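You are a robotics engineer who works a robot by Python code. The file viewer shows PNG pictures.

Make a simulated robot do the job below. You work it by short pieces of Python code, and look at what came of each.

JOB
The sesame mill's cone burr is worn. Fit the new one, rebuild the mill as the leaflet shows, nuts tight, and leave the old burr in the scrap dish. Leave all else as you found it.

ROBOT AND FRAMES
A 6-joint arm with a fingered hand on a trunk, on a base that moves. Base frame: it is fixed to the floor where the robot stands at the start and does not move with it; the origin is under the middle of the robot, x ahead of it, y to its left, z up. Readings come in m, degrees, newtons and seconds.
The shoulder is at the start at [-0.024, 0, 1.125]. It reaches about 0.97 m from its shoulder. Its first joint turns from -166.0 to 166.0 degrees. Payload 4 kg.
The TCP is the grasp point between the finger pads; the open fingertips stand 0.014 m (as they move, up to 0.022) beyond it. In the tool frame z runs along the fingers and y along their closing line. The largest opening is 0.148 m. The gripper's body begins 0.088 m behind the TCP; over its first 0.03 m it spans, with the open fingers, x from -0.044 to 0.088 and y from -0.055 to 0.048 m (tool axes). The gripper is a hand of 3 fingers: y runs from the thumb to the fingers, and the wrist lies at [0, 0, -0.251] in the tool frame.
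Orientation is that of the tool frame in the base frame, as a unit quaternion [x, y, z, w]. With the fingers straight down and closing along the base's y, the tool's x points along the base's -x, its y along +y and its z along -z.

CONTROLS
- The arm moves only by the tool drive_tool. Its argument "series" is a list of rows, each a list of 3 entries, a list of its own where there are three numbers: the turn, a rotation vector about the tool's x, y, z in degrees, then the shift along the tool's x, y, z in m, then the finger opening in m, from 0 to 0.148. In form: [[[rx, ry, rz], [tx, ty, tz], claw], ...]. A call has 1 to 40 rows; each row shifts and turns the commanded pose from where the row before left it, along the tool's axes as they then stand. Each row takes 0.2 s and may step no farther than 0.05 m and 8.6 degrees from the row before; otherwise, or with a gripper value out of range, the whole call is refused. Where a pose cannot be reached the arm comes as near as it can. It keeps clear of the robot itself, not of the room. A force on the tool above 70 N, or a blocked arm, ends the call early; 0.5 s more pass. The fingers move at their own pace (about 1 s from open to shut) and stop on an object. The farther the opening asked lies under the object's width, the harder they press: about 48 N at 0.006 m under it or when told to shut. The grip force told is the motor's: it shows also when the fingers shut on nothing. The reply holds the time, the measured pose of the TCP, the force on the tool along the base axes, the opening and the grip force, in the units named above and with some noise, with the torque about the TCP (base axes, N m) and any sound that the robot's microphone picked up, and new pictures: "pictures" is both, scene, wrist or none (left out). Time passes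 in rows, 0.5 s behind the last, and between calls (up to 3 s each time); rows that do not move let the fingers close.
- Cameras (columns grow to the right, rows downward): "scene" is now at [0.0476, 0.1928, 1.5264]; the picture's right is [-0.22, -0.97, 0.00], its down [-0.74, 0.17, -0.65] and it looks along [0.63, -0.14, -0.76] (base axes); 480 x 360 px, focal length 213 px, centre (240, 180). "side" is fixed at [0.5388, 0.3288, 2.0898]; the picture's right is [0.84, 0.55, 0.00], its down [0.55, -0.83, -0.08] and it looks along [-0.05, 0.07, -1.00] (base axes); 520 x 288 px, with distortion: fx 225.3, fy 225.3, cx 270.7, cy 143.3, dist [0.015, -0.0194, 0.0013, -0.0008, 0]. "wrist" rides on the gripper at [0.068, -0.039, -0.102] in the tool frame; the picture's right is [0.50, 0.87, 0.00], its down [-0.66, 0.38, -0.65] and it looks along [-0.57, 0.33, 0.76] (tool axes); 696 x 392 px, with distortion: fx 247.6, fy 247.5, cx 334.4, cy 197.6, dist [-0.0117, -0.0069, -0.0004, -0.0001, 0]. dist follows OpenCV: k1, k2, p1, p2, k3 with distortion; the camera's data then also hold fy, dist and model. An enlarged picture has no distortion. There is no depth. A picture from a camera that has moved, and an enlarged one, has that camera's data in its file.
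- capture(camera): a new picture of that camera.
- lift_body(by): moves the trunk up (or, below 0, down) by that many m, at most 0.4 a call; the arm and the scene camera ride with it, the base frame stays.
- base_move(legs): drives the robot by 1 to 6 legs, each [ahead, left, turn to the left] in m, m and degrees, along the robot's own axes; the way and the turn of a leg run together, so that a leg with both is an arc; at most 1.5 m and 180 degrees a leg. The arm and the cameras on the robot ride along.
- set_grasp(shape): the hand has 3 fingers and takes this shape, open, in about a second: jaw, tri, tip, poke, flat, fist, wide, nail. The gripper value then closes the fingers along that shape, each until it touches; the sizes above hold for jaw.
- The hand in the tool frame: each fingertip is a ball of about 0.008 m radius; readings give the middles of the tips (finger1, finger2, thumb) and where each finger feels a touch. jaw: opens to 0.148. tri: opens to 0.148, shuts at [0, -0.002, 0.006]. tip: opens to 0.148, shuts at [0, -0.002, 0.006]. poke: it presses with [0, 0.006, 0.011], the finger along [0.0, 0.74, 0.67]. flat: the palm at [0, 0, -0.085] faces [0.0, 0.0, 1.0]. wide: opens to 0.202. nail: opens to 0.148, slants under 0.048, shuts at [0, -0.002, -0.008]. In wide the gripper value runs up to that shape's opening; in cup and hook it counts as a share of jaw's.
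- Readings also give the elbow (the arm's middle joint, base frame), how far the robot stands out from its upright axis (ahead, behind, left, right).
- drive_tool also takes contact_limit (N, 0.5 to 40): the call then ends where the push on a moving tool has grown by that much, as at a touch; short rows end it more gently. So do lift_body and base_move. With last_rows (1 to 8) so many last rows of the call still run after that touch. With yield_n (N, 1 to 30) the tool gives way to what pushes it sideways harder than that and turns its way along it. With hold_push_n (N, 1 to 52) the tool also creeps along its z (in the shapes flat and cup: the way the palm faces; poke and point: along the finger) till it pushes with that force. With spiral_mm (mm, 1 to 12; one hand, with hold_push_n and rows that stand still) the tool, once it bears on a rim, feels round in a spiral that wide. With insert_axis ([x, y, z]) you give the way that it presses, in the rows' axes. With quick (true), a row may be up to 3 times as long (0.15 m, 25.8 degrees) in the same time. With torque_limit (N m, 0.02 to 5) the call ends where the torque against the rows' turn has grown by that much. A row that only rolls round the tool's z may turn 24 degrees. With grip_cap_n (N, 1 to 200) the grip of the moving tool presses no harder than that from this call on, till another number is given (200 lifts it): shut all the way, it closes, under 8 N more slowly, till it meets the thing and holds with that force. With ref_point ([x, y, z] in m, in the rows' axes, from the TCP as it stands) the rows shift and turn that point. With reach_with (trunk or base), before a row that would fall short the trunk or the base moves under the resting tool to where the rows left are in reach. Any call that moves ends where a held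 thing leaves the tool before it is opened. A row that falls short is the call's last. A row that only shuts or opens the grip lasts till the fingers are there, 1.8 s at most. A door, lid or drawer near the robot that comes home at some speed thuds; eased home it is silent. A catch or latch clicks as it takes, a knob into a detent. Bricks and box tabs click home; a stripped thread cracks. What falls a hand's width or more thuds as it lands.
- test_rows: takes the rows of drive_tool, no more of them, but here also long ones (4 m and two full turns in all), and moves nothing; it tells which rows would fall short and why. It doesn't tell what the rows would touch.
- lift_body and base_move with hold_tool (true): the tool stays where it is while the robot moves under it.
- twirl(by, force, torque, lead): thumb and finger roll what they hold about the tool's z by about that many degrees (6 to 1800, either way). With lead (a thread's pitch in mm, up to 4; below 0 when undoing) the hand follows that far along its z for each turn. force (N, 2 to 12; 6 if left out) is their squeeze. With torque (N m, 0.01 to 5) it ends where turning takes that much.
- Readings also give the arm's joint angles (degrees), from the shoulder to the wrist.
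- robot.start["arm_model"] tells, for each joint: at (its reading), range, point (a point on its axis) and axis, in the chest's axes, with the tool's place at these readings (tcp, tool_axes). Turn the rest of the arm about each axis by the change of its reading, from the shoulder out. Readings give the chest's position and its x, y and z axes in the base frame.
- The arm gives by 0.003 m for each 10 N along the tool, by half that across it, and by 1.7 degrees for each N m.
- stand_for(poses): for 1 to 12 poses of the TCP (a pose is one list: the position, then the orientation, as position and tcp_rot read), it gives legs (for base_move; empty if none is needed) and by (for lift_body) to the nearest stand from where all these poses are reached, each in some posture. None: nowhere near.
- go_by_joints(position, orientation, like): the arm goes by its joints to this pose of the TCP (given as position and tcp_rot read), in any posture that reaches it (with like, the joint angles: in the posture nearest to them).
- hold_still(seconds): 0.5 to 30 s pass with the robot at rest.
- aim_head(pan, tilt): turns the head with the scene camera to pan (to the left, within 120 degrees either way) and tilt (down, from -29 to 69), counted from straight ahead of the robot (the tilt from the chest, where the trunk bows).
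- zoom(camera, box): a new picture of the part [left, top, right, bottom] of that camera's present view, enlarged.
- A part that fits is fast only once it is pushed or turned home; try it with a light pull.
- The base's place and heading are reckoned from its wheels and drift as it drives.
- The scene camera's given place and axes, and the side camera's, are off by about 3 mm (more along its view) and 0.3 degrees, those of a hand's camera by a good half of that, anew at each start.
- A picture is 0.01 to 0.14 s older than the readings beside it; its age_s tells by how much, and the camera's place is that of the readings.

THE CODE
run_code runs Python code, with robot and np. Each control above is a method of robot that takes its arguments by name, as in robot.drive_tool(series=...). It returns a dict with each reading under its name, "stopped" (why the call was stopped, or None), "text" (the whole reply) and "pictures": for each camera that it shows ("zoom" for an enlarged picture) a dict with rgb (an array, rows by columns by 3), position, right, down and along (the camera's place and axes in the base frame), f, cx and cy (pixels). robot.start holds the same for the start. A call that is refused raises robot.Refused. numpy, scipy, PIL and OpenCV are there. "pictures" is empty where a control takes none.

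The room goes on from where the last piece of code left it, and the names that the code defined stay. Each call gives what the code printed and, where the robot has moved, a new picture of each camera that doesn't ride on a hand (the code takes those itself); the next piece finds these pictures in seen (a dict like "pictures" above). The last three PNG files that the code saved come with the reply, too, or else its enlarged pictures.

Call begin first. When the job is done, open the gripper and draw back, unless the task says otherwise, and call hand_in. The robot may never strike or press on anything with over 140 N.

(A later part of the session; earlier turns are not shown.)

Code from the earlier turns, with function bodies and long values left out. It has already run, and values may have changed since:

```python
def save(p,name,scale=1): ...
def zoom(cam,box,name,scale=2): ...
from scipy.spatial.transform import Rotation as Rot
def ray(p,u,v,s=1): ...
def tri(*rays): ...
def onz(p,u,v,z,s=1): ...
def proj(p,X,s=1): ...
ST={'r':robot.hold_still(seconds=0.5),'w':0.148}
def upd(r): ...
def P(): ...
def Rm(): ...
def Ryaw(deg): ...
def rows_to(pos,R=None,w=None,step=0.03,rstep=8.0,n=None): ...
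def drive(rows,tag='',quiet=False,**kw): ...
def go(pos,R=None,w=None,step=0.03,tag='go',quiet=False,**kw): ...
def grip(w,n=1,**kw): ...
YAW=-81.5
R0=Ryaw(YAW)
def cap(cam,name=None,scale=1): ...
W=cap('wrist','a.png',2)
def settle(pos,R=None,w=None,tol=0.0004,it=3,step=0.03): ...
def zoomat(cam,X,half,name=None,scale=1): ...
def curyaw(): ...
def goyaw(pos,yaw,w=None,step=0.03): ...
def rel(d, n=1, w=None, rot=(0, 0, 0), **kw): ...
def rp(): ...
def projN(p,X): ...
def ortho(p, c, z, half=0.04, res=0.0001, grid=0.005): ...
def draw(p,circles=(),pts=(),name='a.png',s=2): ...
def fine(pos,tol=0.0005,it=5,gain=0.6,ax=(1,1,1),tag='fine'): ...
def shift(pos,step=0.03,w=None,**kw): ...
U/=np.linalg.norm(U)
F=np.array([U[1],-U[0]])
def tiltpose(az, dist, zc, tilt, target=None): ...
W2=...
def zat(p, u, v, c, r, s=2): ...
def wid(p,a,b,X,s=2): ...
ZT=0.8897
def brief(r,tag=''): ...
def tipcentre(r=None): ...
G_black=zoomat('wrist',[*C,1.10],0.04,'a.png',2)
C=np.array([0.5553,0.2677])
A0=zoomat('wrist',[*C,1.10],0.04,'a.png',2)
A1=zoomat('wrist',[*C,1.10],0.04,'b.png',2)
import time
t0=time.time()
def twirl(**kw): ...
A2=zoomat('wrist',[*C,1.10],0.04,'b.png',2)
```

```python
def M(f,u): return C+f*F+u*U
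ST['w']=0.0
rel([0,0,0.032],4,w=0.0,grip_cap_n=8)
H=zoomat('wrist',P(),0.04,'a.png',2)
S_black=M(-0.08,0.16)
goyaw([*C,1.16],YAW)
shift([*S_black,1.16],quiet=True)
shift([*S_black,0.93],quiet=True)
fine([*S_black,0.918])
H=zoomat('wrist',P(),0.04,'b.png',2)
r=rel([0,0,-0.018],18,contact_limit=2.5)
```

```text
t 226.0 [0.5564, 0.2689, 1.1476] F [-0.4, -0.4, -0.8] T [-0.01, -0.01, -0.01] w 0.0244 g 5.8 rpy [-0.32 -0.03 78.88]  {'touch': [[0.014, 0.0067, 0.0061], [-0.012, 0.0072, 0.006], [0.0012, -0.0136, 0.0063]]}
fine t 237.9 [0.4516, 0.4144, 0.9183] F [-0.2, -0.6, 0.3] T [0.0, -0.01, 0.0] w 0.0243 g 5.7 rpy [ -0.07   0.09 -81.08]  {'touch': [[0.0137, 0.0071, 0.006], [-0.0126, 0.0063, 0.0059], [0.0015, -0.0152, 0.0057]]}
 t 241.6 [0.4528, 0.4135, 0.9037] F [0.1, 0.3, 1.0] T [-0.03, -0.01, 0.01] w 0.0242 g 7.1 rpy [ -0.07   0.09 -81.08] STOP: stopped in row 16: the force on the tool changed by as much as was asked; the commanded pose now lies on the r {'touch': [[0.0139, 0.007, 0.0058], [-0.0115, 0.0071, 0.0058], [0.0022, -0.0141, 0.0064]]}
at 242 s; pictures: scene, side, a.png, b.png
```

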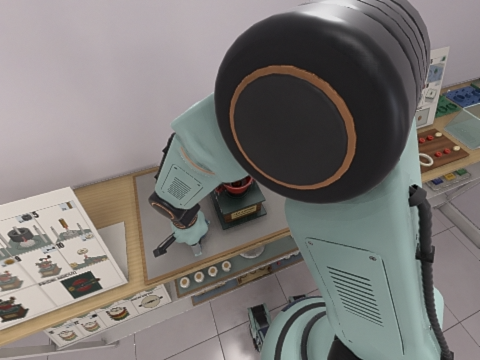

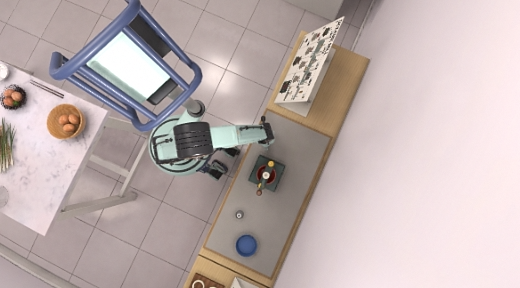

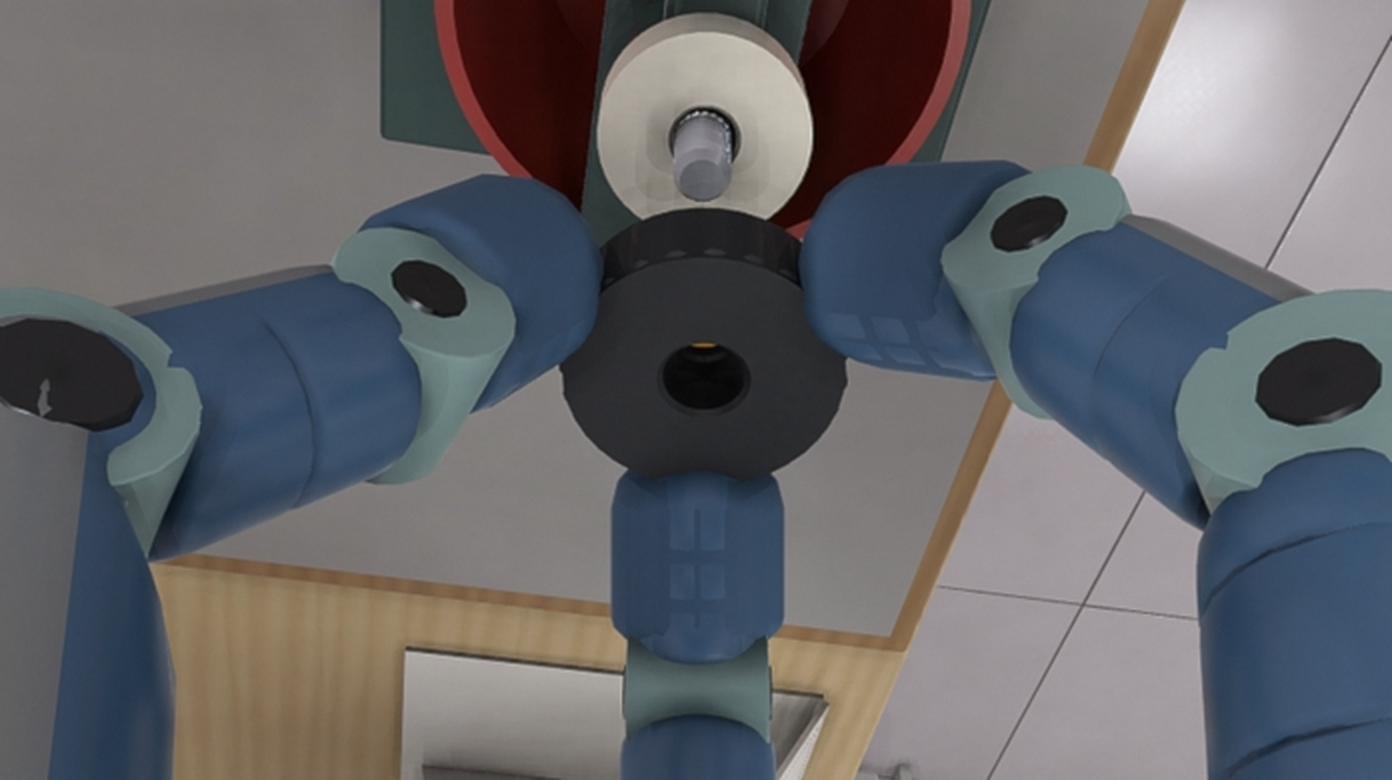

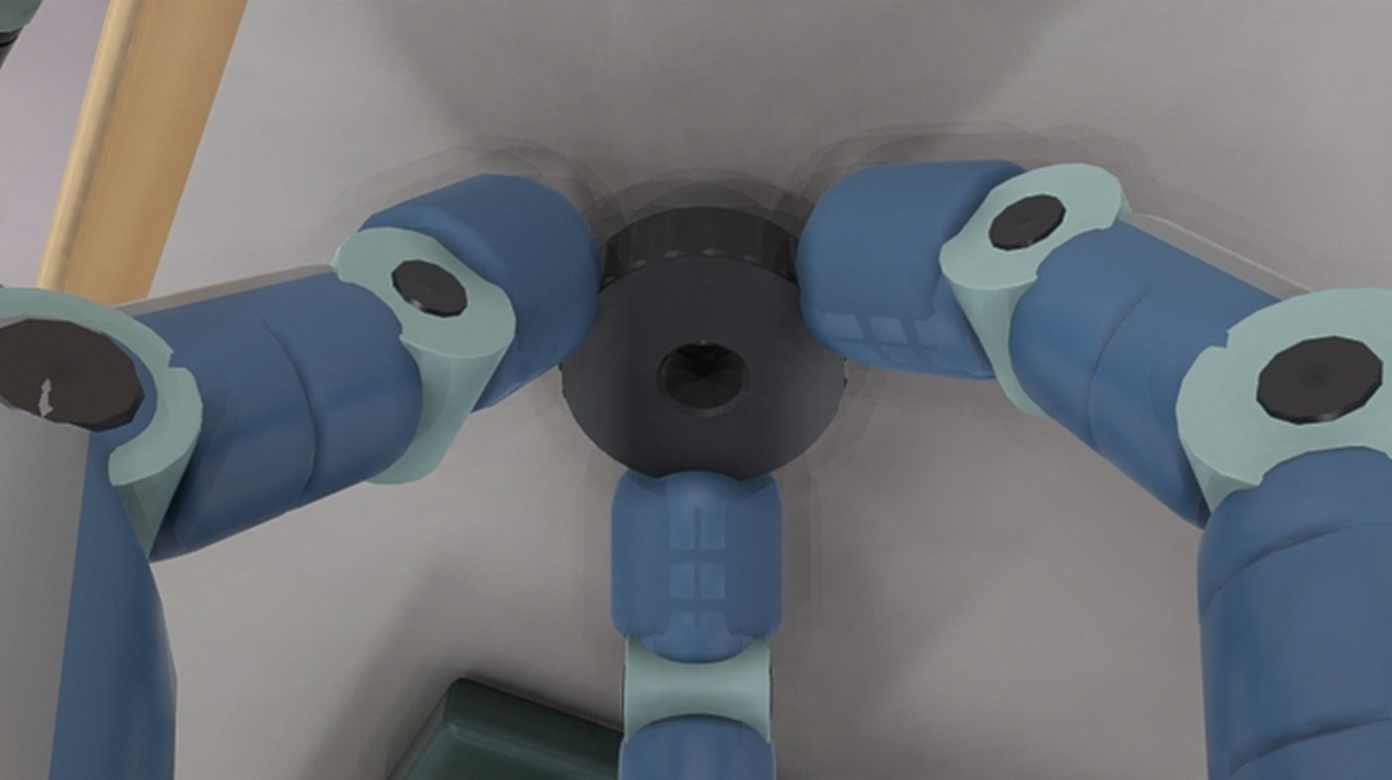

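```python
LOG={}
LOG['black']=(P().copy(),Rm())
grip(0.042)
Pb=zoomat('wrist',P(),0.04,'a.png',2)
rel([0,0,0.03],3,quiet=True)
shift([*P()[:2],1.15],quiet=True)
go([*C,1.15],Ryaw(YAW+30),0.044,quiet=True)
shift([*C,1.115],quiet=True); fine([*C,1.11])
Sp1=zoomat('wrist',[*C,1.09],0.035,'b.png',2)
shift([*C,1.0925],step=0.01,contact_limit=4); fine([*C,1.0922])
r=grip(0.0,grip_cap_n=7); print(r['fingertips'],tipcentre())
Gw=zoomat('wrist',P(),0.035,'c.png',2)
```

```text
grip t 242.6 [0.4528, 0.4135, 0.9034] F [0.0, -0.5, -1.2] T [-0.02, 0.03, -0.01] w 0.0408 g 0.0 rpy [ -0.07   0.09 -81.08]  {'mean force': [-0.1, -0.08, 0.58]}
fine t 250.6 [0.5554, 0.2682, 1.11] F [0.9, 0.0, -0.5] T [0.0, -0.04, -0.03] w 0.0422 g 0.0 rpy [ -0.36  -0.05 -51.7 ]  
 t 251.8 [0.5551, 0.2672, 1.0929] F [-0.4, -0.3, 0.3] T [0.04, 0.02, 0.02] w 0.0422 g 0.2 rpy [ -0.41  -0.2  -51.8 ]  
fine t 254.0 [0.5559, 0.2693, 1.0924] F [-0.8, 0.1, 0.2] T [0.01, -0.04, 0.0] w 0.0422 g 0.0 rpy [ -0.36  -0.05 -51.85]  
grip t 255.5 [0.5558, 0.2693, 1.0923] F [0.1, -0.1, -0.4] T [0.0, 0.01, -0.01] w 0.0236 g 4.3 rpy [ -0.36  -0.05 -51.85]  {'mean force': [0.01, -0.13, 0.02], 'touch': [[0.0133, 0.007, 0.0056], [-0.0119, 0.0079, 0.0046], [0.0015, -0.0125, 0.0061]]}
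[[0.0171, 0.0095, 0.0065], [-0.0184, 0.0108, 0.0057], [0.0013, -0.0185, 0.0061]] (array([-0.001 ,  0.0012,  0.0061]), np.float64(0.01987306779881878), array([0.5574, 0.2693, 1.0862]))
at 256 s; pictures: scene, side, a.png, b.png, c.png
```

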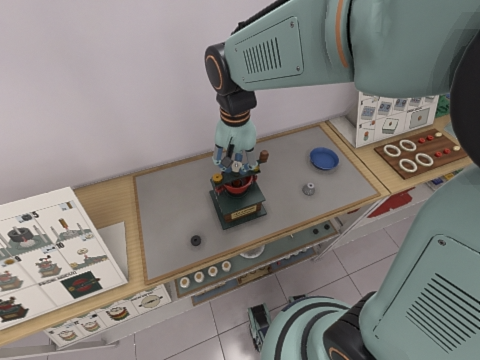

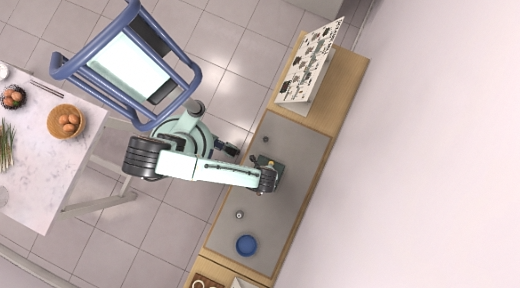

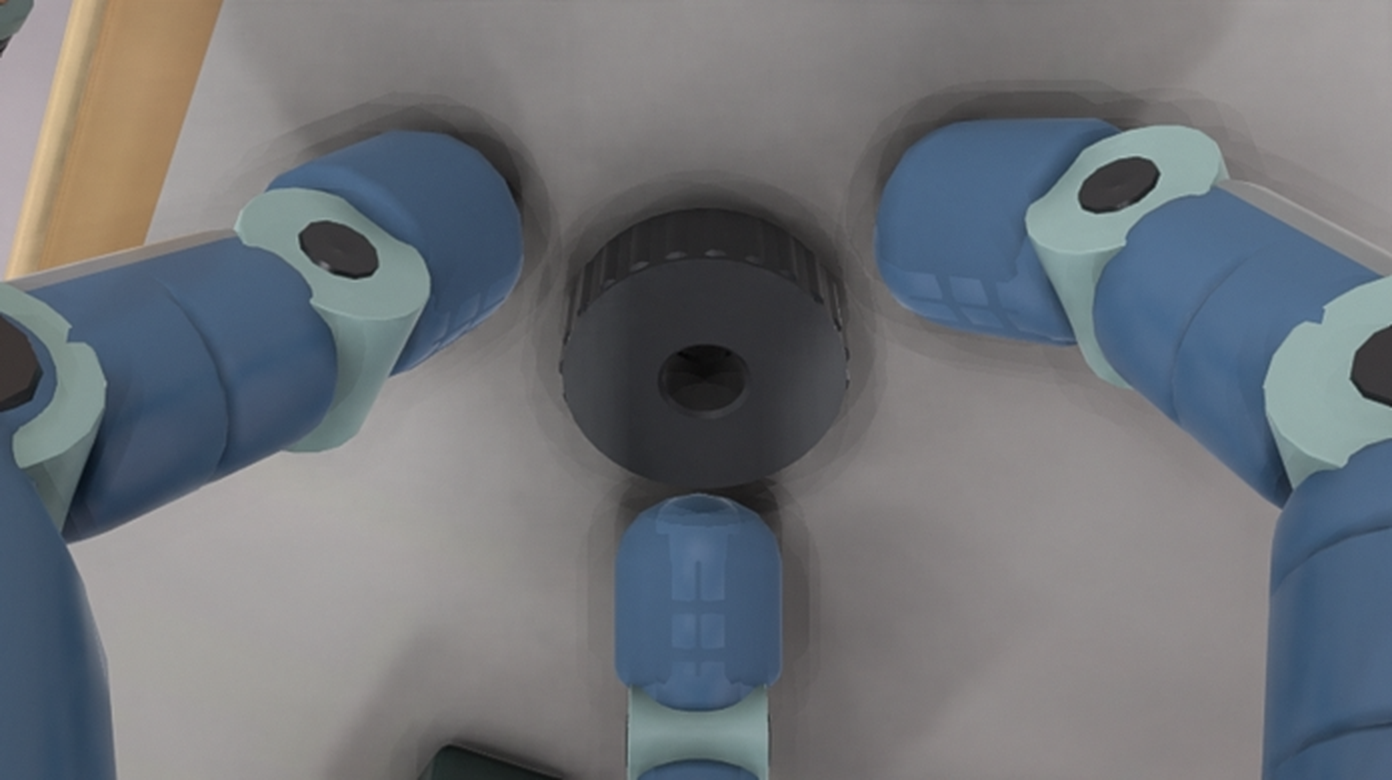

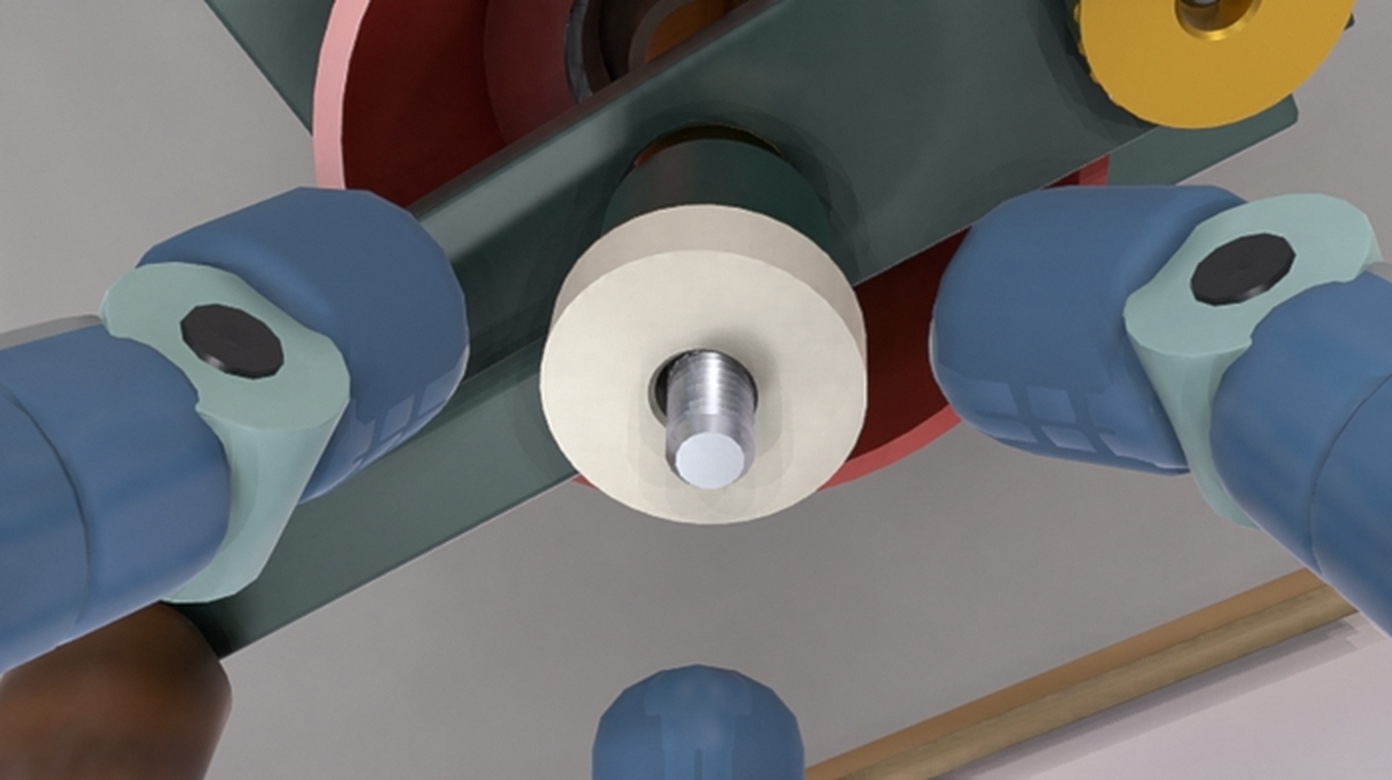

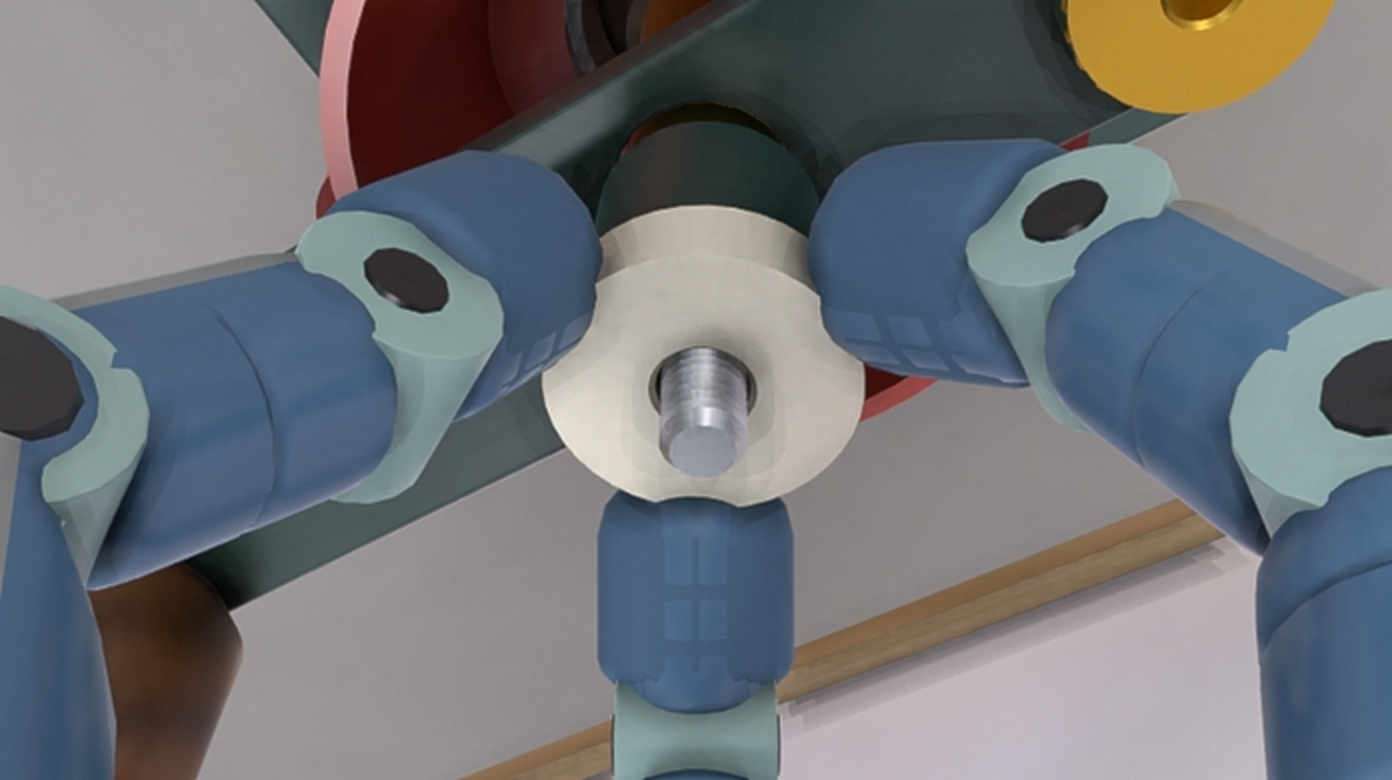

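```python
print('spindle',onz(Sp1,710,460,1.0995,2),onz(Gw,704,450,1.0995,2),onz(H,702,178,1.0995,2) if 0 else '')
LOG['washer_grasp']=(P().copy(),Rm())
rel([0,0,0.036],6,w=0.0)
Hw=zoomat('wrist',P()-[0,0,.01],0.04,'a.png',2)
sb=onz(Pb,704,380,ZT+0.0124,2); print('black nut at',sb)
go([*C,1.15],R0,quiet=True)
shift([*sb[:2],1.15],quiet=True)
shift([*sb[:2],0.935],quiet=True)
fine([*sb[:2],0.925])
zoomat('wrist',P()-[0,0,.01],0.04,'b.png',2)
```

```text
spindle [0.5566 0.2686 1.0995] [0.5563 0.2676 1.0995] 
 t 257.1 [0.5547, 0.2675, 1.1278] F [0.4, 1.2, 0.8] T [0.02, -0.02, 0.0] w 0.0226 g 4.8 rpy [ -0.36  -0.05 -51.85]  {'touch': [[0.0126, 0.0075, 0.0072], [-0.0126, 0.0091, 0.0057], [0.0013, -0.013, 0.0063]]}
black nut at [0.4537 0.4141 0.9021]
fine t 264.4 [0.4548, 0.4145, 0.9245] F [-0.9, -0.3, 0.2] T [0.0, 0.0, -0.02] w 0.0228 g 5.1 rpy [  0.16  -0.01 -81.4 ]  {'touch': [[0.0126, 0.0065, 0.0063], [-0.0137, 0.0095, 0.005], [0.0011, -0.0135, 0.0052]]}
at 264 s; pictures: scene, side, a.png, b.png
```

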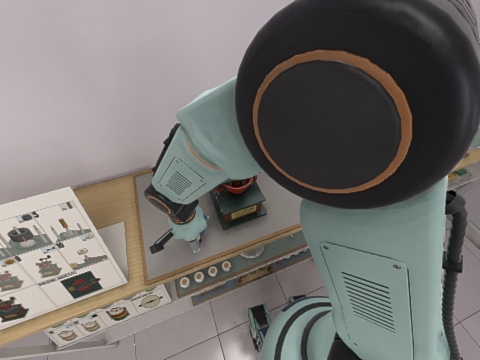

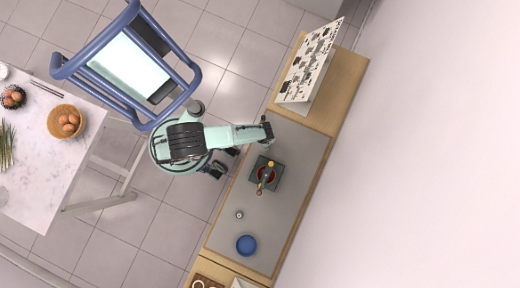

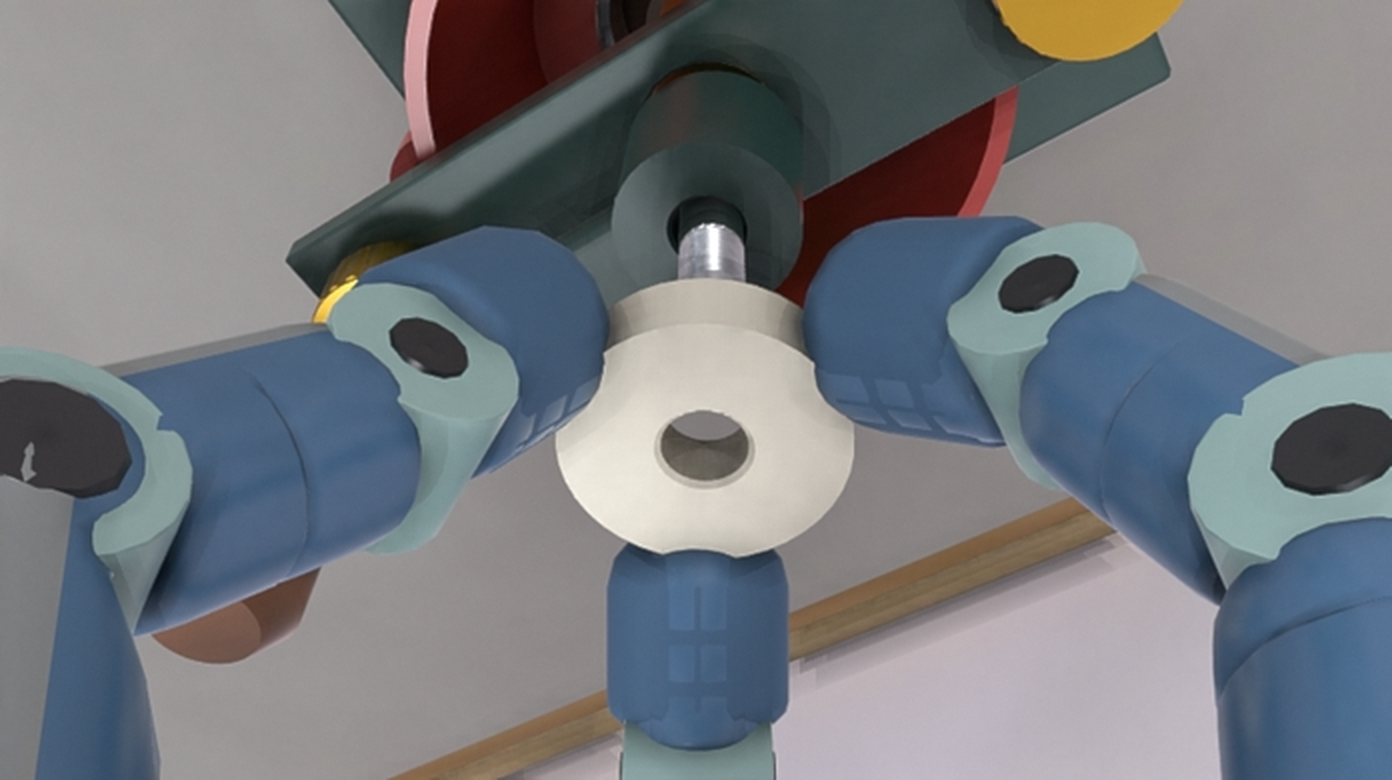

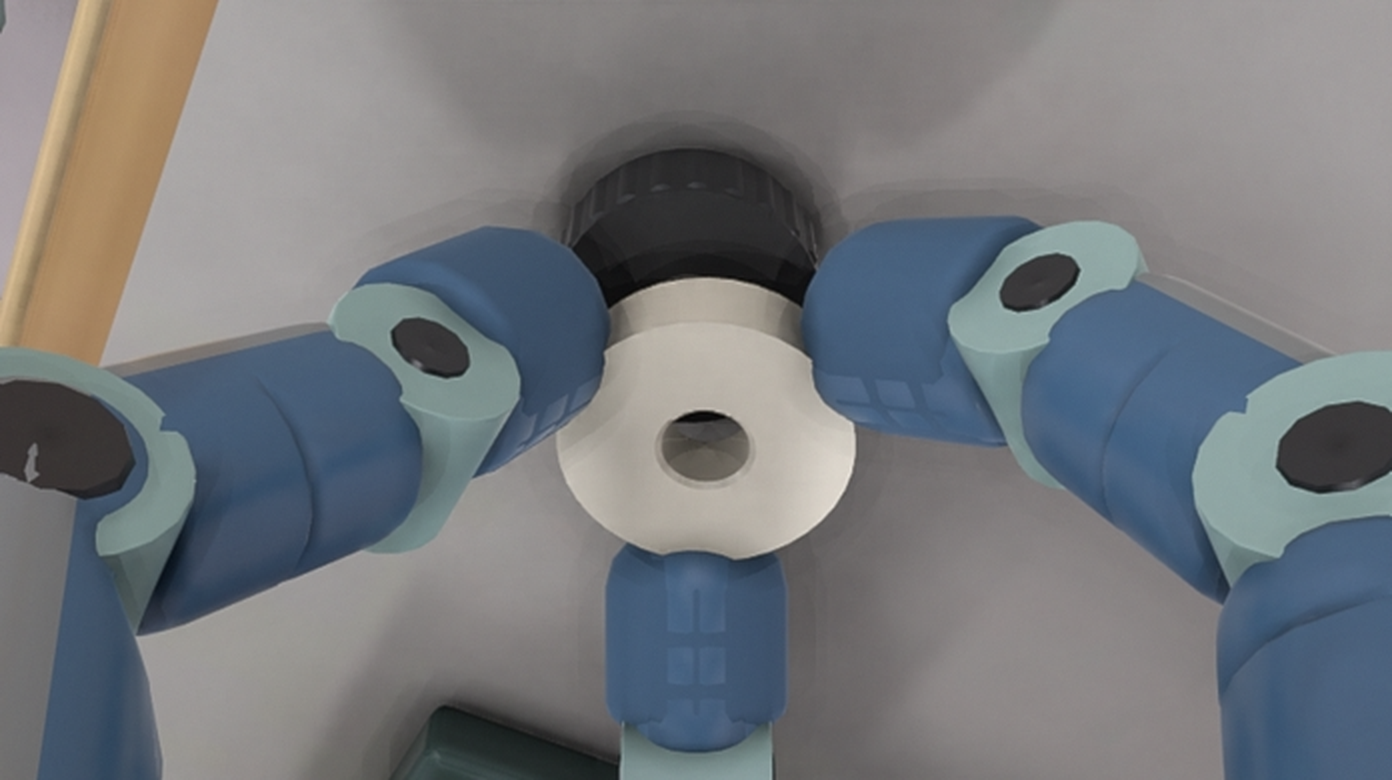

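```python
rel([-0.001,-0.001,0],quiet=True)
r=rel([0,0,-0.014],14,contact_limit=2.5)
LOG['washer']=(P().copy(),Rm())
grip(0.044)
Pw=zoomat('wrist',P(),0.04,'a.png',2)
rel([0,0,0.03],3,quiet=True)
shift([*P()[:2],1.15],quiet=True)
C=np.array([0.5559,0.2679]); PL=C+0.0527*U; PR=C-0.0527*U
go([*C,1.15],Ryaw(YAW+30),0.044,quiet=True)
shift([*C,1.125],quiet=True); fine([*C,1.12])
Sp2=zoomat('wrist',[*M(0,-0.03),1.08],0.06,'b.png',2)
```

```text
t 268.1 [0.4538, 0.4122, 0.9122] F [-0.1, -0.6, 1.6] T [-0.03, 0.0, 0.02] w 0.0224 g 4.9 rpy [  0.25   0.06 -81.24]  {'touch': [[0.0128, 0.0071, 0.0071], [-0.0129, 0.0085, 0.0069], [0.0002, -0.0123, 0.0057]]}
grip t 269.4 [0.4539, 0.4122, 0.9121] F [0.3, -1.2, 0.4] T [0.01, 0.02, -0.01] w 0.0431 g 0.0 rpy [  0.25   0.06 -81.24]  {'mean force': [-0.06, -0.2, 0.34]}
fine t 277.4 [0.5559, 0.2685, 1.1207] F [-0.1, -0.2, -0.2] T [0.0, -0.05, -0.02] w 0.0431 g 0.2 rpy [ -0.31  -0.15 -51.54]
at 277 s; pictures: scene, side, a.png, b.png
```

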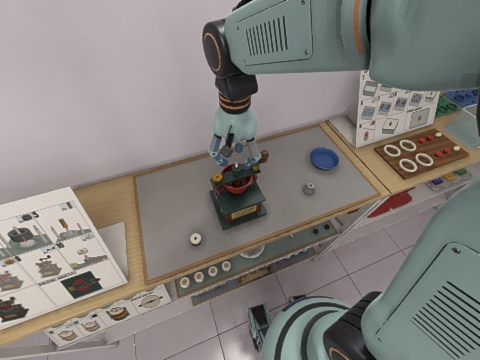

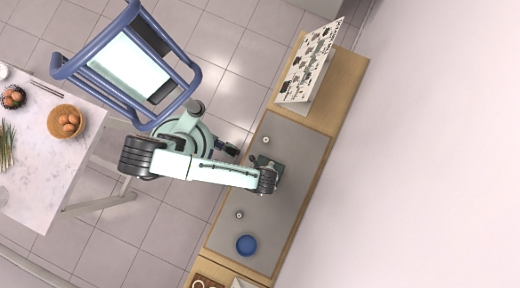

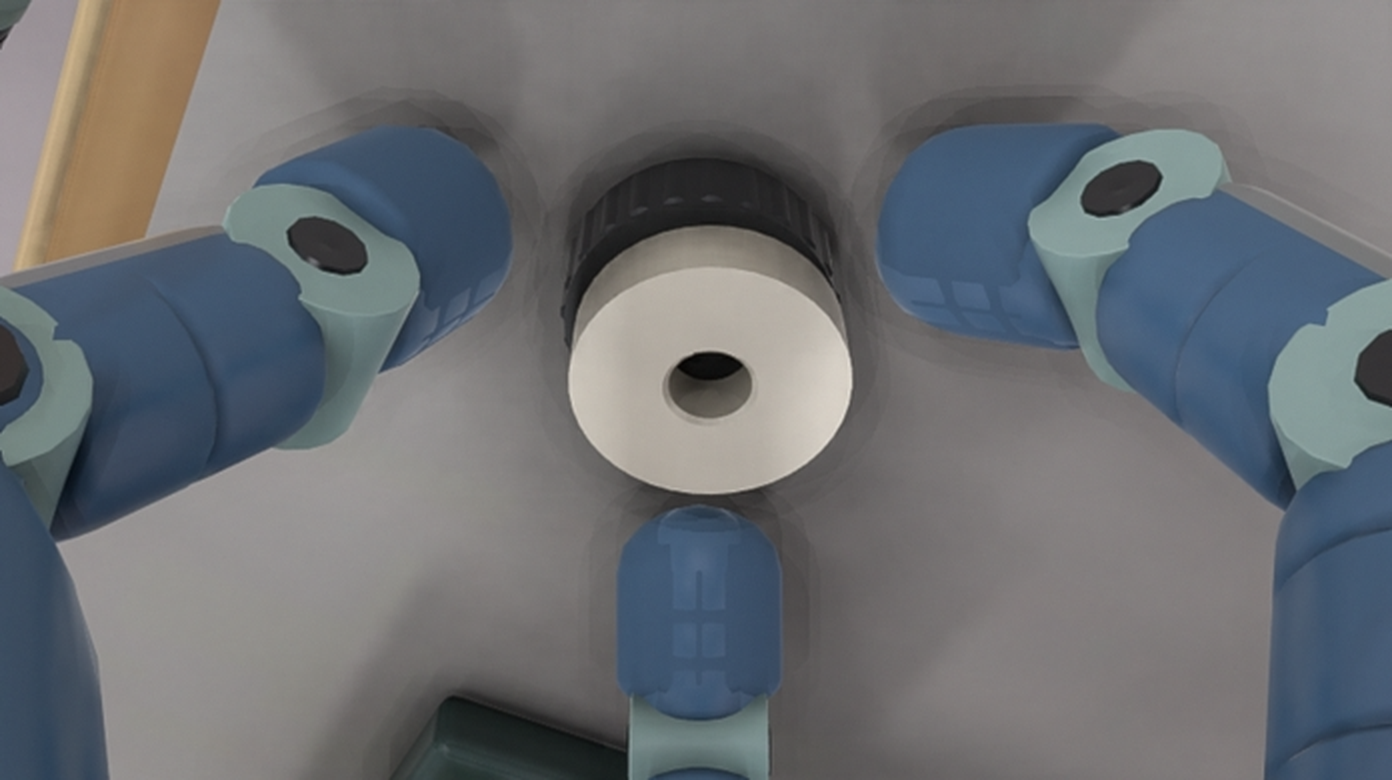

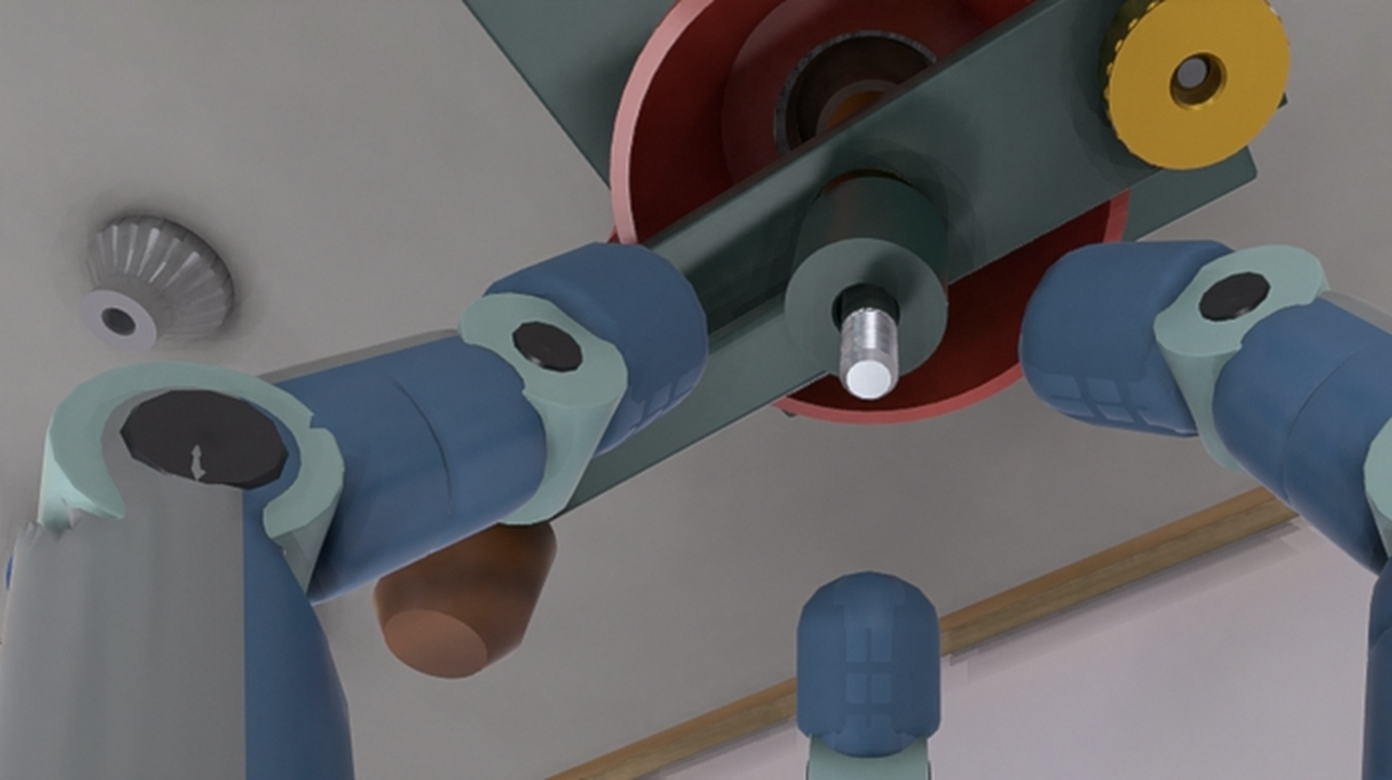

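```python
print('spindle',onz(Sp2,869,378,1.0995,2))
print('knob',tri(ray(Sp2,435,643,2),ray(W,600,369,2),ray(W2,460,737,2)))
grip(0.036,quiet=True)
shift([*C,1.079],step=0.01,contact_limit=4); fine([*C,1.079])
r=grip(0.0,grip_cap_n=6); print(r['fingertips'],tipcentre())
r=grip(0.0,grip_cap_n=16); print(r['fingertips'],tipcentre())
Gc=zoomat('wrist',P()+[0,-0.03,0],0.06,'a.png',2)
LOG['crank_grasp']=(P().copy(),Rm())
rel([0,0,0.012],4,w=0.0,contact_limit=8)
brief(upd(robot.hold_still(seconds=1)))
Gc2=zoomat('wrist',P()+[0,-0.03,0],0.06,'b.png',2)
```

```text
spindle [0.5563 0.2682 1.0995]
knob (array([0.5677, 0.1904, 1.1072]), [0.0036, 0.0017, 0.002])
 t 280.4 [0.5566, 0.2671, 1.0774] F [-0.7, 0.8, 0.4] T [0.03, -0.02, 0.0] w 0.0357 g 0.0 rpy [ -0.31  -0.15 -51.54]  
fine t 282.8 [0.5564, 0.2678, 1.0789] F [-0.3, 0.3, 0.5] T [-0.02, 0.03, 0.02] w 0.0357 g 0.2 rpy [ -0.26   0.   -51.7 ]  
grip t 284.1 [0.5563, 0.2683, 1.0787] F [-0.4, 0.5, -0.3] T [0.01, 0.0, 0.0] w 0.0199 g 4.2 rpy [ -0.26   0.   -51.7 ]  {'mean force': [0.05, 0.45, 0.05], 'touch': [[0.0119, 0.0063, 0.0057], [-0.0097, 0.0056, 0.0053], [0.0, -0.012, 0.0051]]}
[[0.0161, 0.0095, 0.0052], [-0.0154, 0.0094, 0.0064], [0.0002, -0.017, 0.0068]] (array([0.0004, 0.0009, 0.0061]), np.float64(0.01791461585791758), array([0.5568, 0.2691, 1.0726]))
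grip t 284.8 [0.5564, 0.2683, 1.079] F [-0.7, 0.8, 0.2] T [0.06, 0.01, -0.01] w 0.0191 g 10.6 rpy [ -0.26   0.   -51.7 ]  {'mean force': [-0.64, 1.08, 0.23], 'touch': [[0.0114, 0.0066, 0.0058], [-0.0099, 0.0044, 0.0047], [-0.0002, -0.0106, 0.0055]]}
[[0.0158, 0.0092, 0.0057], [-0.0141, 0.0086, 0.0054], [0.0003, -0.0161, 0.0062]] (array([0.001 , 0.0009, 0.0058]), np.float64(0.0169771586329933), array([0.5564, 0.2696, 1.0732]))
 t 286.1 [0.5565, 0.2679, 1.0917] F [-0.4, -1.3, -2.7] T [0.04, -0.04, 0.01] w 0.0188 g 15.7 rpy [ -0.31   0.11 -51.7 ]  {'touch': [[0.0113, 0.0061, 0.0064], [-0.0098, 0.005, 0.0054], [-0.0002, -0.0115, 0.0052]]}
 t 287.1 [0.5566, 0.2678, 1.0919] F [-0.6, 0.0, -1.6] T [0.03, -0.02, 0.02] w 0.0183 g 11.6 rpy [ -0.31   0.11 -51.7 ]  {'mean force': [-0.08, -0.52, -1.86], 'touch': [[0.0109, 0.0054, 0.0064], [-0.0099, 0.0049, 0.0054], [-0.0003, -0.0118, 0.0063]]}
at 287 s; pictures: scene, side, a.png, b.png
```

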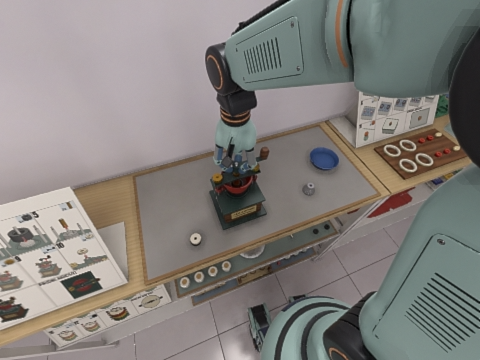

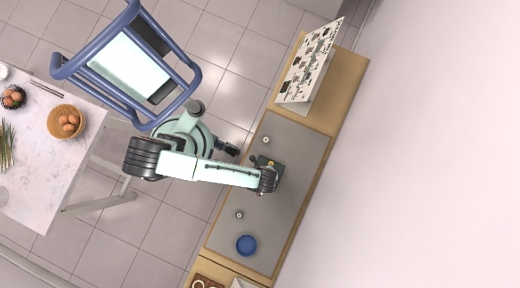

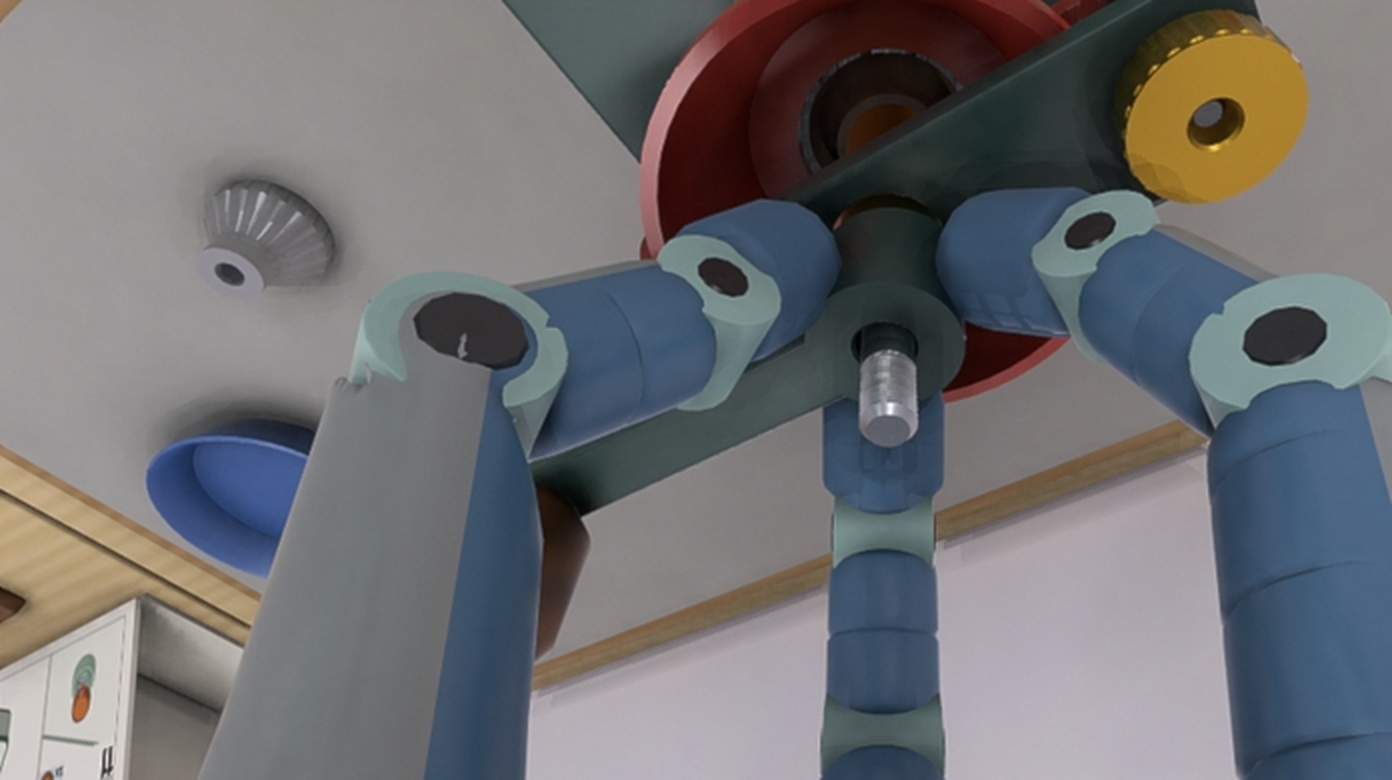

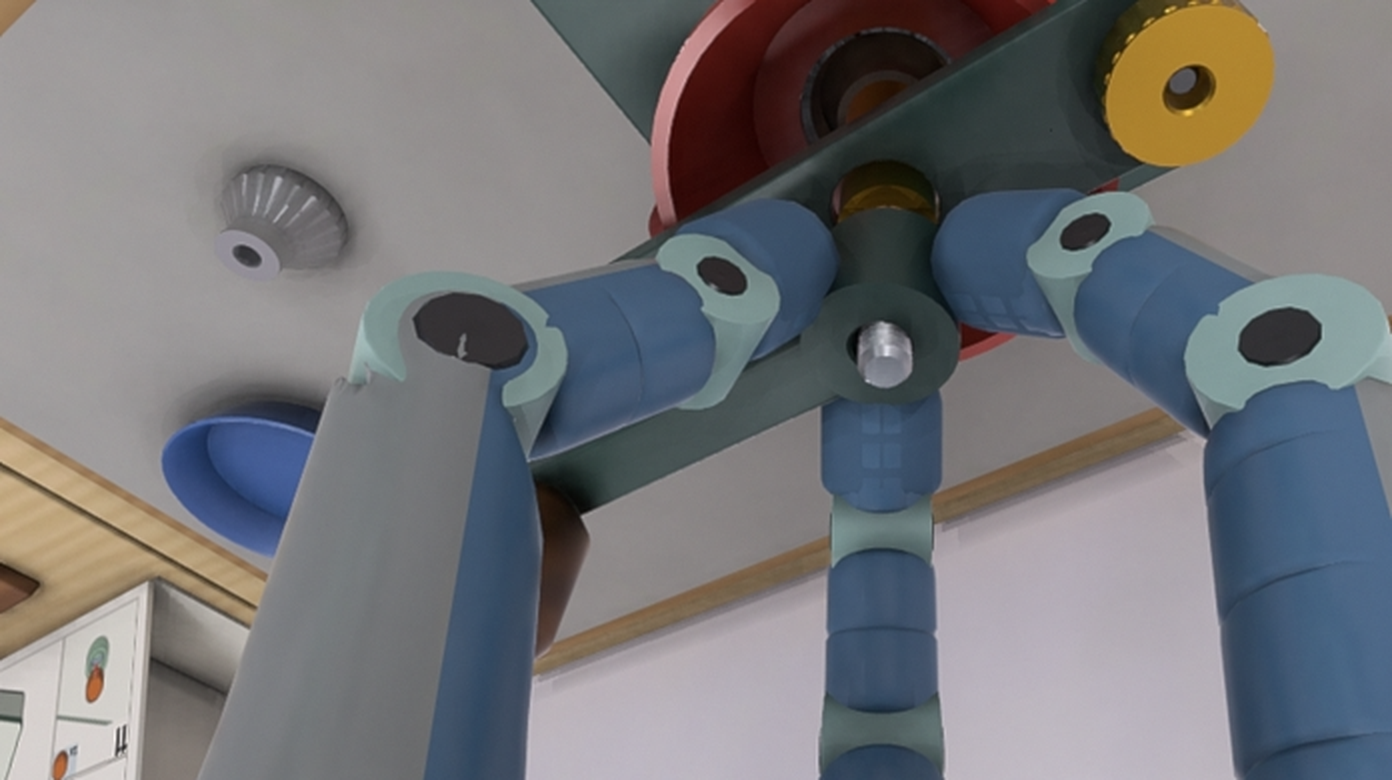

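```python
rel([0,0,0.033],8,w=0.0,contact_limit=8)
rel([0,0,0.03],2,w=0.0)
brief(upd(robot.hold_still(seconds=2)))
Gc3=zoomat('wrist',P()+[0,-0.03,0],0.06,'a.png',2)
Sc=zoomat('scene',P()+[0,-0.03,-0.03],0.07,'b.png',2)
```

```text
t 289.2 [0.5555, 0.2689, 1.1259] F [0.0, 0.3, -1.4] T [0.04, 0.02, 0.0] w 0.019 g 15.9 rpy [ -0.15   0.05 -51.7 ]  {'touch': [[0.0114, 0.0048, 0.006], [-0.0104, 0.0042, 0.0048], [0.0, -0.011, 0.0055]]}
 t 290.1 [0.5557, 0.2687, 1.1553] F [0.5, -0.1, -0.6] T [0.05, 0.0, 0.0] w 0.0191 g 15.9 rpy [ -0.2    0.16 -51.8 ]  {'touch': [[0.0113, 0.0047, 0.0054], [-0.0102, 0.0045, 0.005], [0.0003, -0.0121, 0.0055]]}
 t 292.1 [0.5556, 0.2687, 1.1551] F [-0.1, 0.4, -1.4] T [0.05, -0.03, -0.01] w 0.0191 g 15.6 rpy [ -0.15   0.05 -51.59]  {'mean force': [0.14, -0.07, -1.15], 'touch': [[0.011, 0.006, 0.0062], [-0.0109, 0.004, 0.005], [-0.0001, -0.0123, 0.0046]]}
at 292 s; pictures: scene, side, a.png, b.png
```

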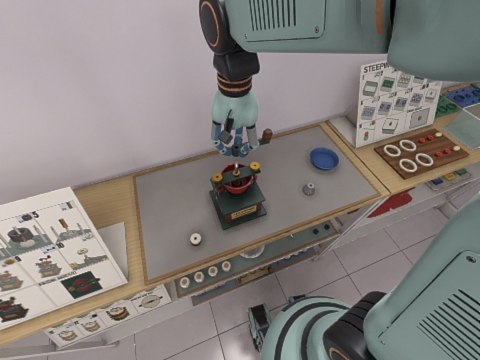

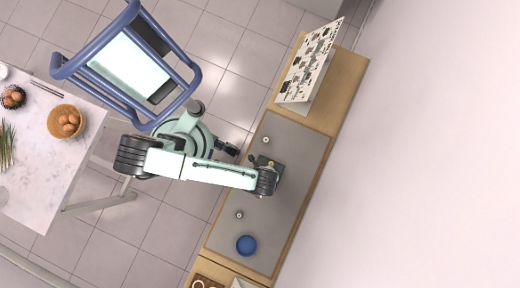

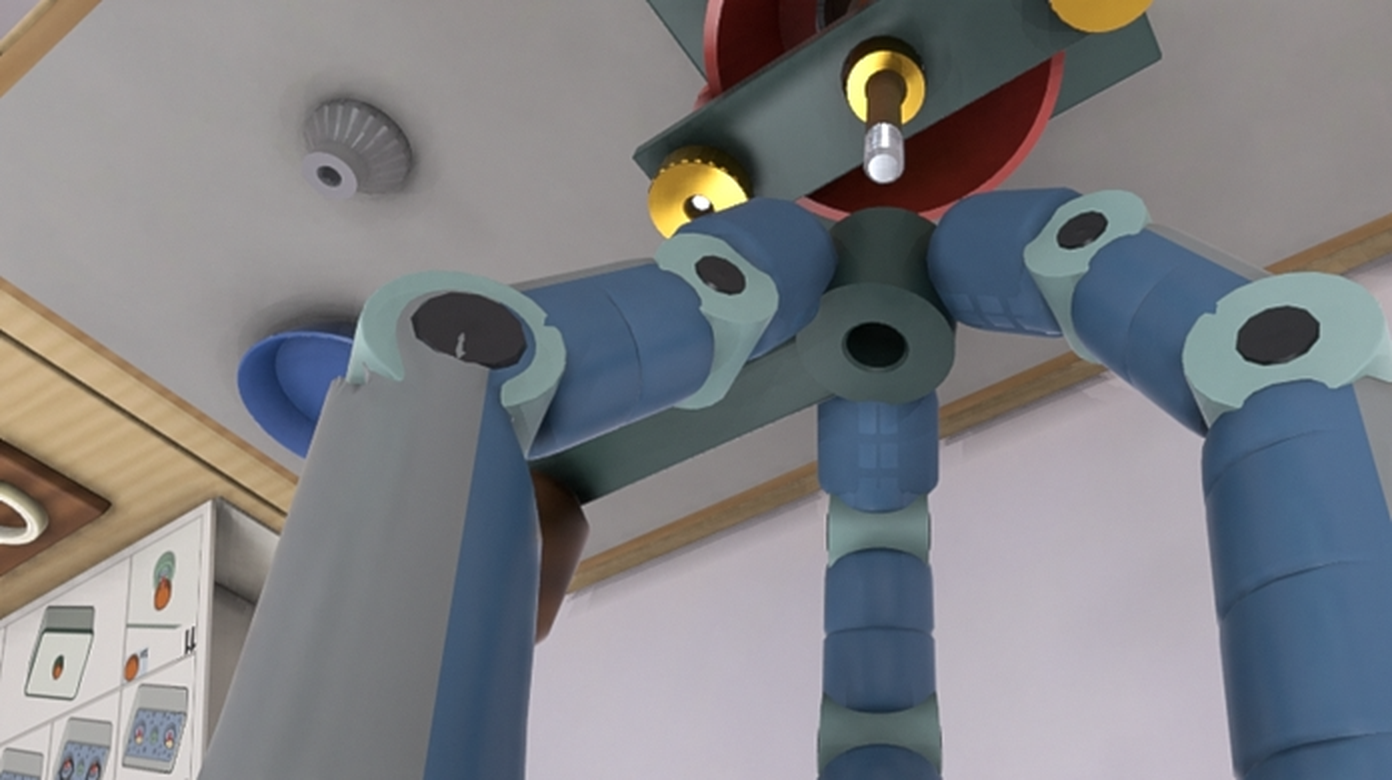

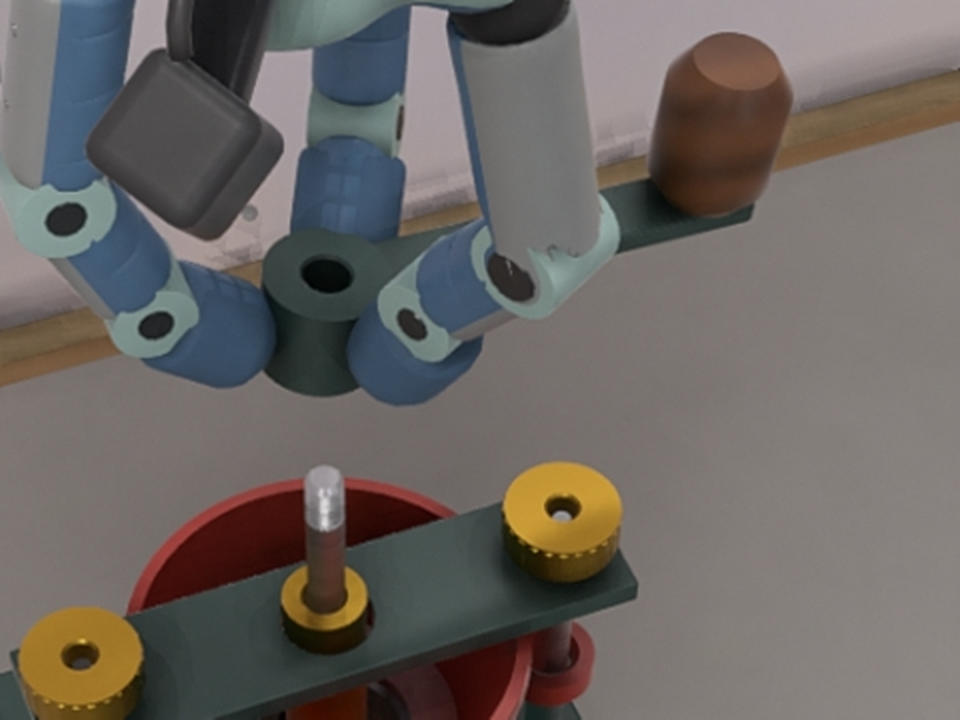

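```python
S_crank=M(0.025,0.215)
F3=np.array([*F,0]);U3=np.array([*U,0])
Rcr=Rot.from_rotvec(np.radians(9.5)*F3)*Ryaw(YAW+30)
shift([*S_crank,1.155],step=0.02,quiet=True)
go([*S_crank,0.93],Rcr,step=0.02)
fine([*S_crank,0.922])
zoomat('wrist',P()+[0,-0.03,0],0.06,'a.png',2)
r=rel([0,0,-0.018],18,contact_limit=2.5)
brief(upd(robot.hold_still(seconds=1)))
Pc0=zoomat('wrist',P()+[0,-0.03,0],0.06,'b.png',2)
zoomat('scene',P()+[0,-0.03,-0.01],0.07,'c.png',2)
```

```text
go t 297.6 [0.5468, 0.4858, 0.931] F [0.2, 0.4, -1.0] T [0.06, 0.01, 0.02] w 0.0192 g 15.9 rpy [  5.12   8.18 -51.27]  {'touch': [[0.0106, 0.0046, 0.0054], [-0.0112, 0.0039, 0.0054], [0.0, -0.0117, 0.0052]]}
fine t 299.7 [0.5474, 0.4843, 0.9227] F [0.4, -0.2, -0.9] T [0.08, 0.02, -0.02] w 0.0192 g 16.1 rpy [  5.18   8.34 -51.16]  {'touch': [[0.0106, 0.0046, 0.0063], [-0.0117, 0.004, 0.0045], [0.0002, -0.0122, 0.005]]}
 t 303.4 [0.5468, 0.4829, 0.908] F [0.5, 0.3, 0.0] T [0.0, -0.01, -0.02] w 0.0189 g 15.9 rpy [  5.06   8.03 -51.28] STOP: stopped in row 16: the force on the tool changed by as much as was asked; the commanded pose now lies on the r {'touch': [[0.0111, 0.0066, 0.0075], [-0.0105, 0.005, 0.0053], [-0.0002, -0.0107, 0.0053]]}
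 t 304.4 [0.5468, 0.4829, 0.908] F [-0.3, -0.7, 0.3] T [-0.03, -0.04, -0.03] w 0.0193 g 15.7 rpy [  5.06   8.03 -51.28]  {'mean force': [0.21, 0.38, -0.03], 'touch': [[0.011, 0.0059, 0.0052], [-0.0113, 0.0047, 0.0052], [0.0001, -0.0117, 0.0054]]}
at 304 s; pictures: scene, side, a.png, b.png, c.png
```

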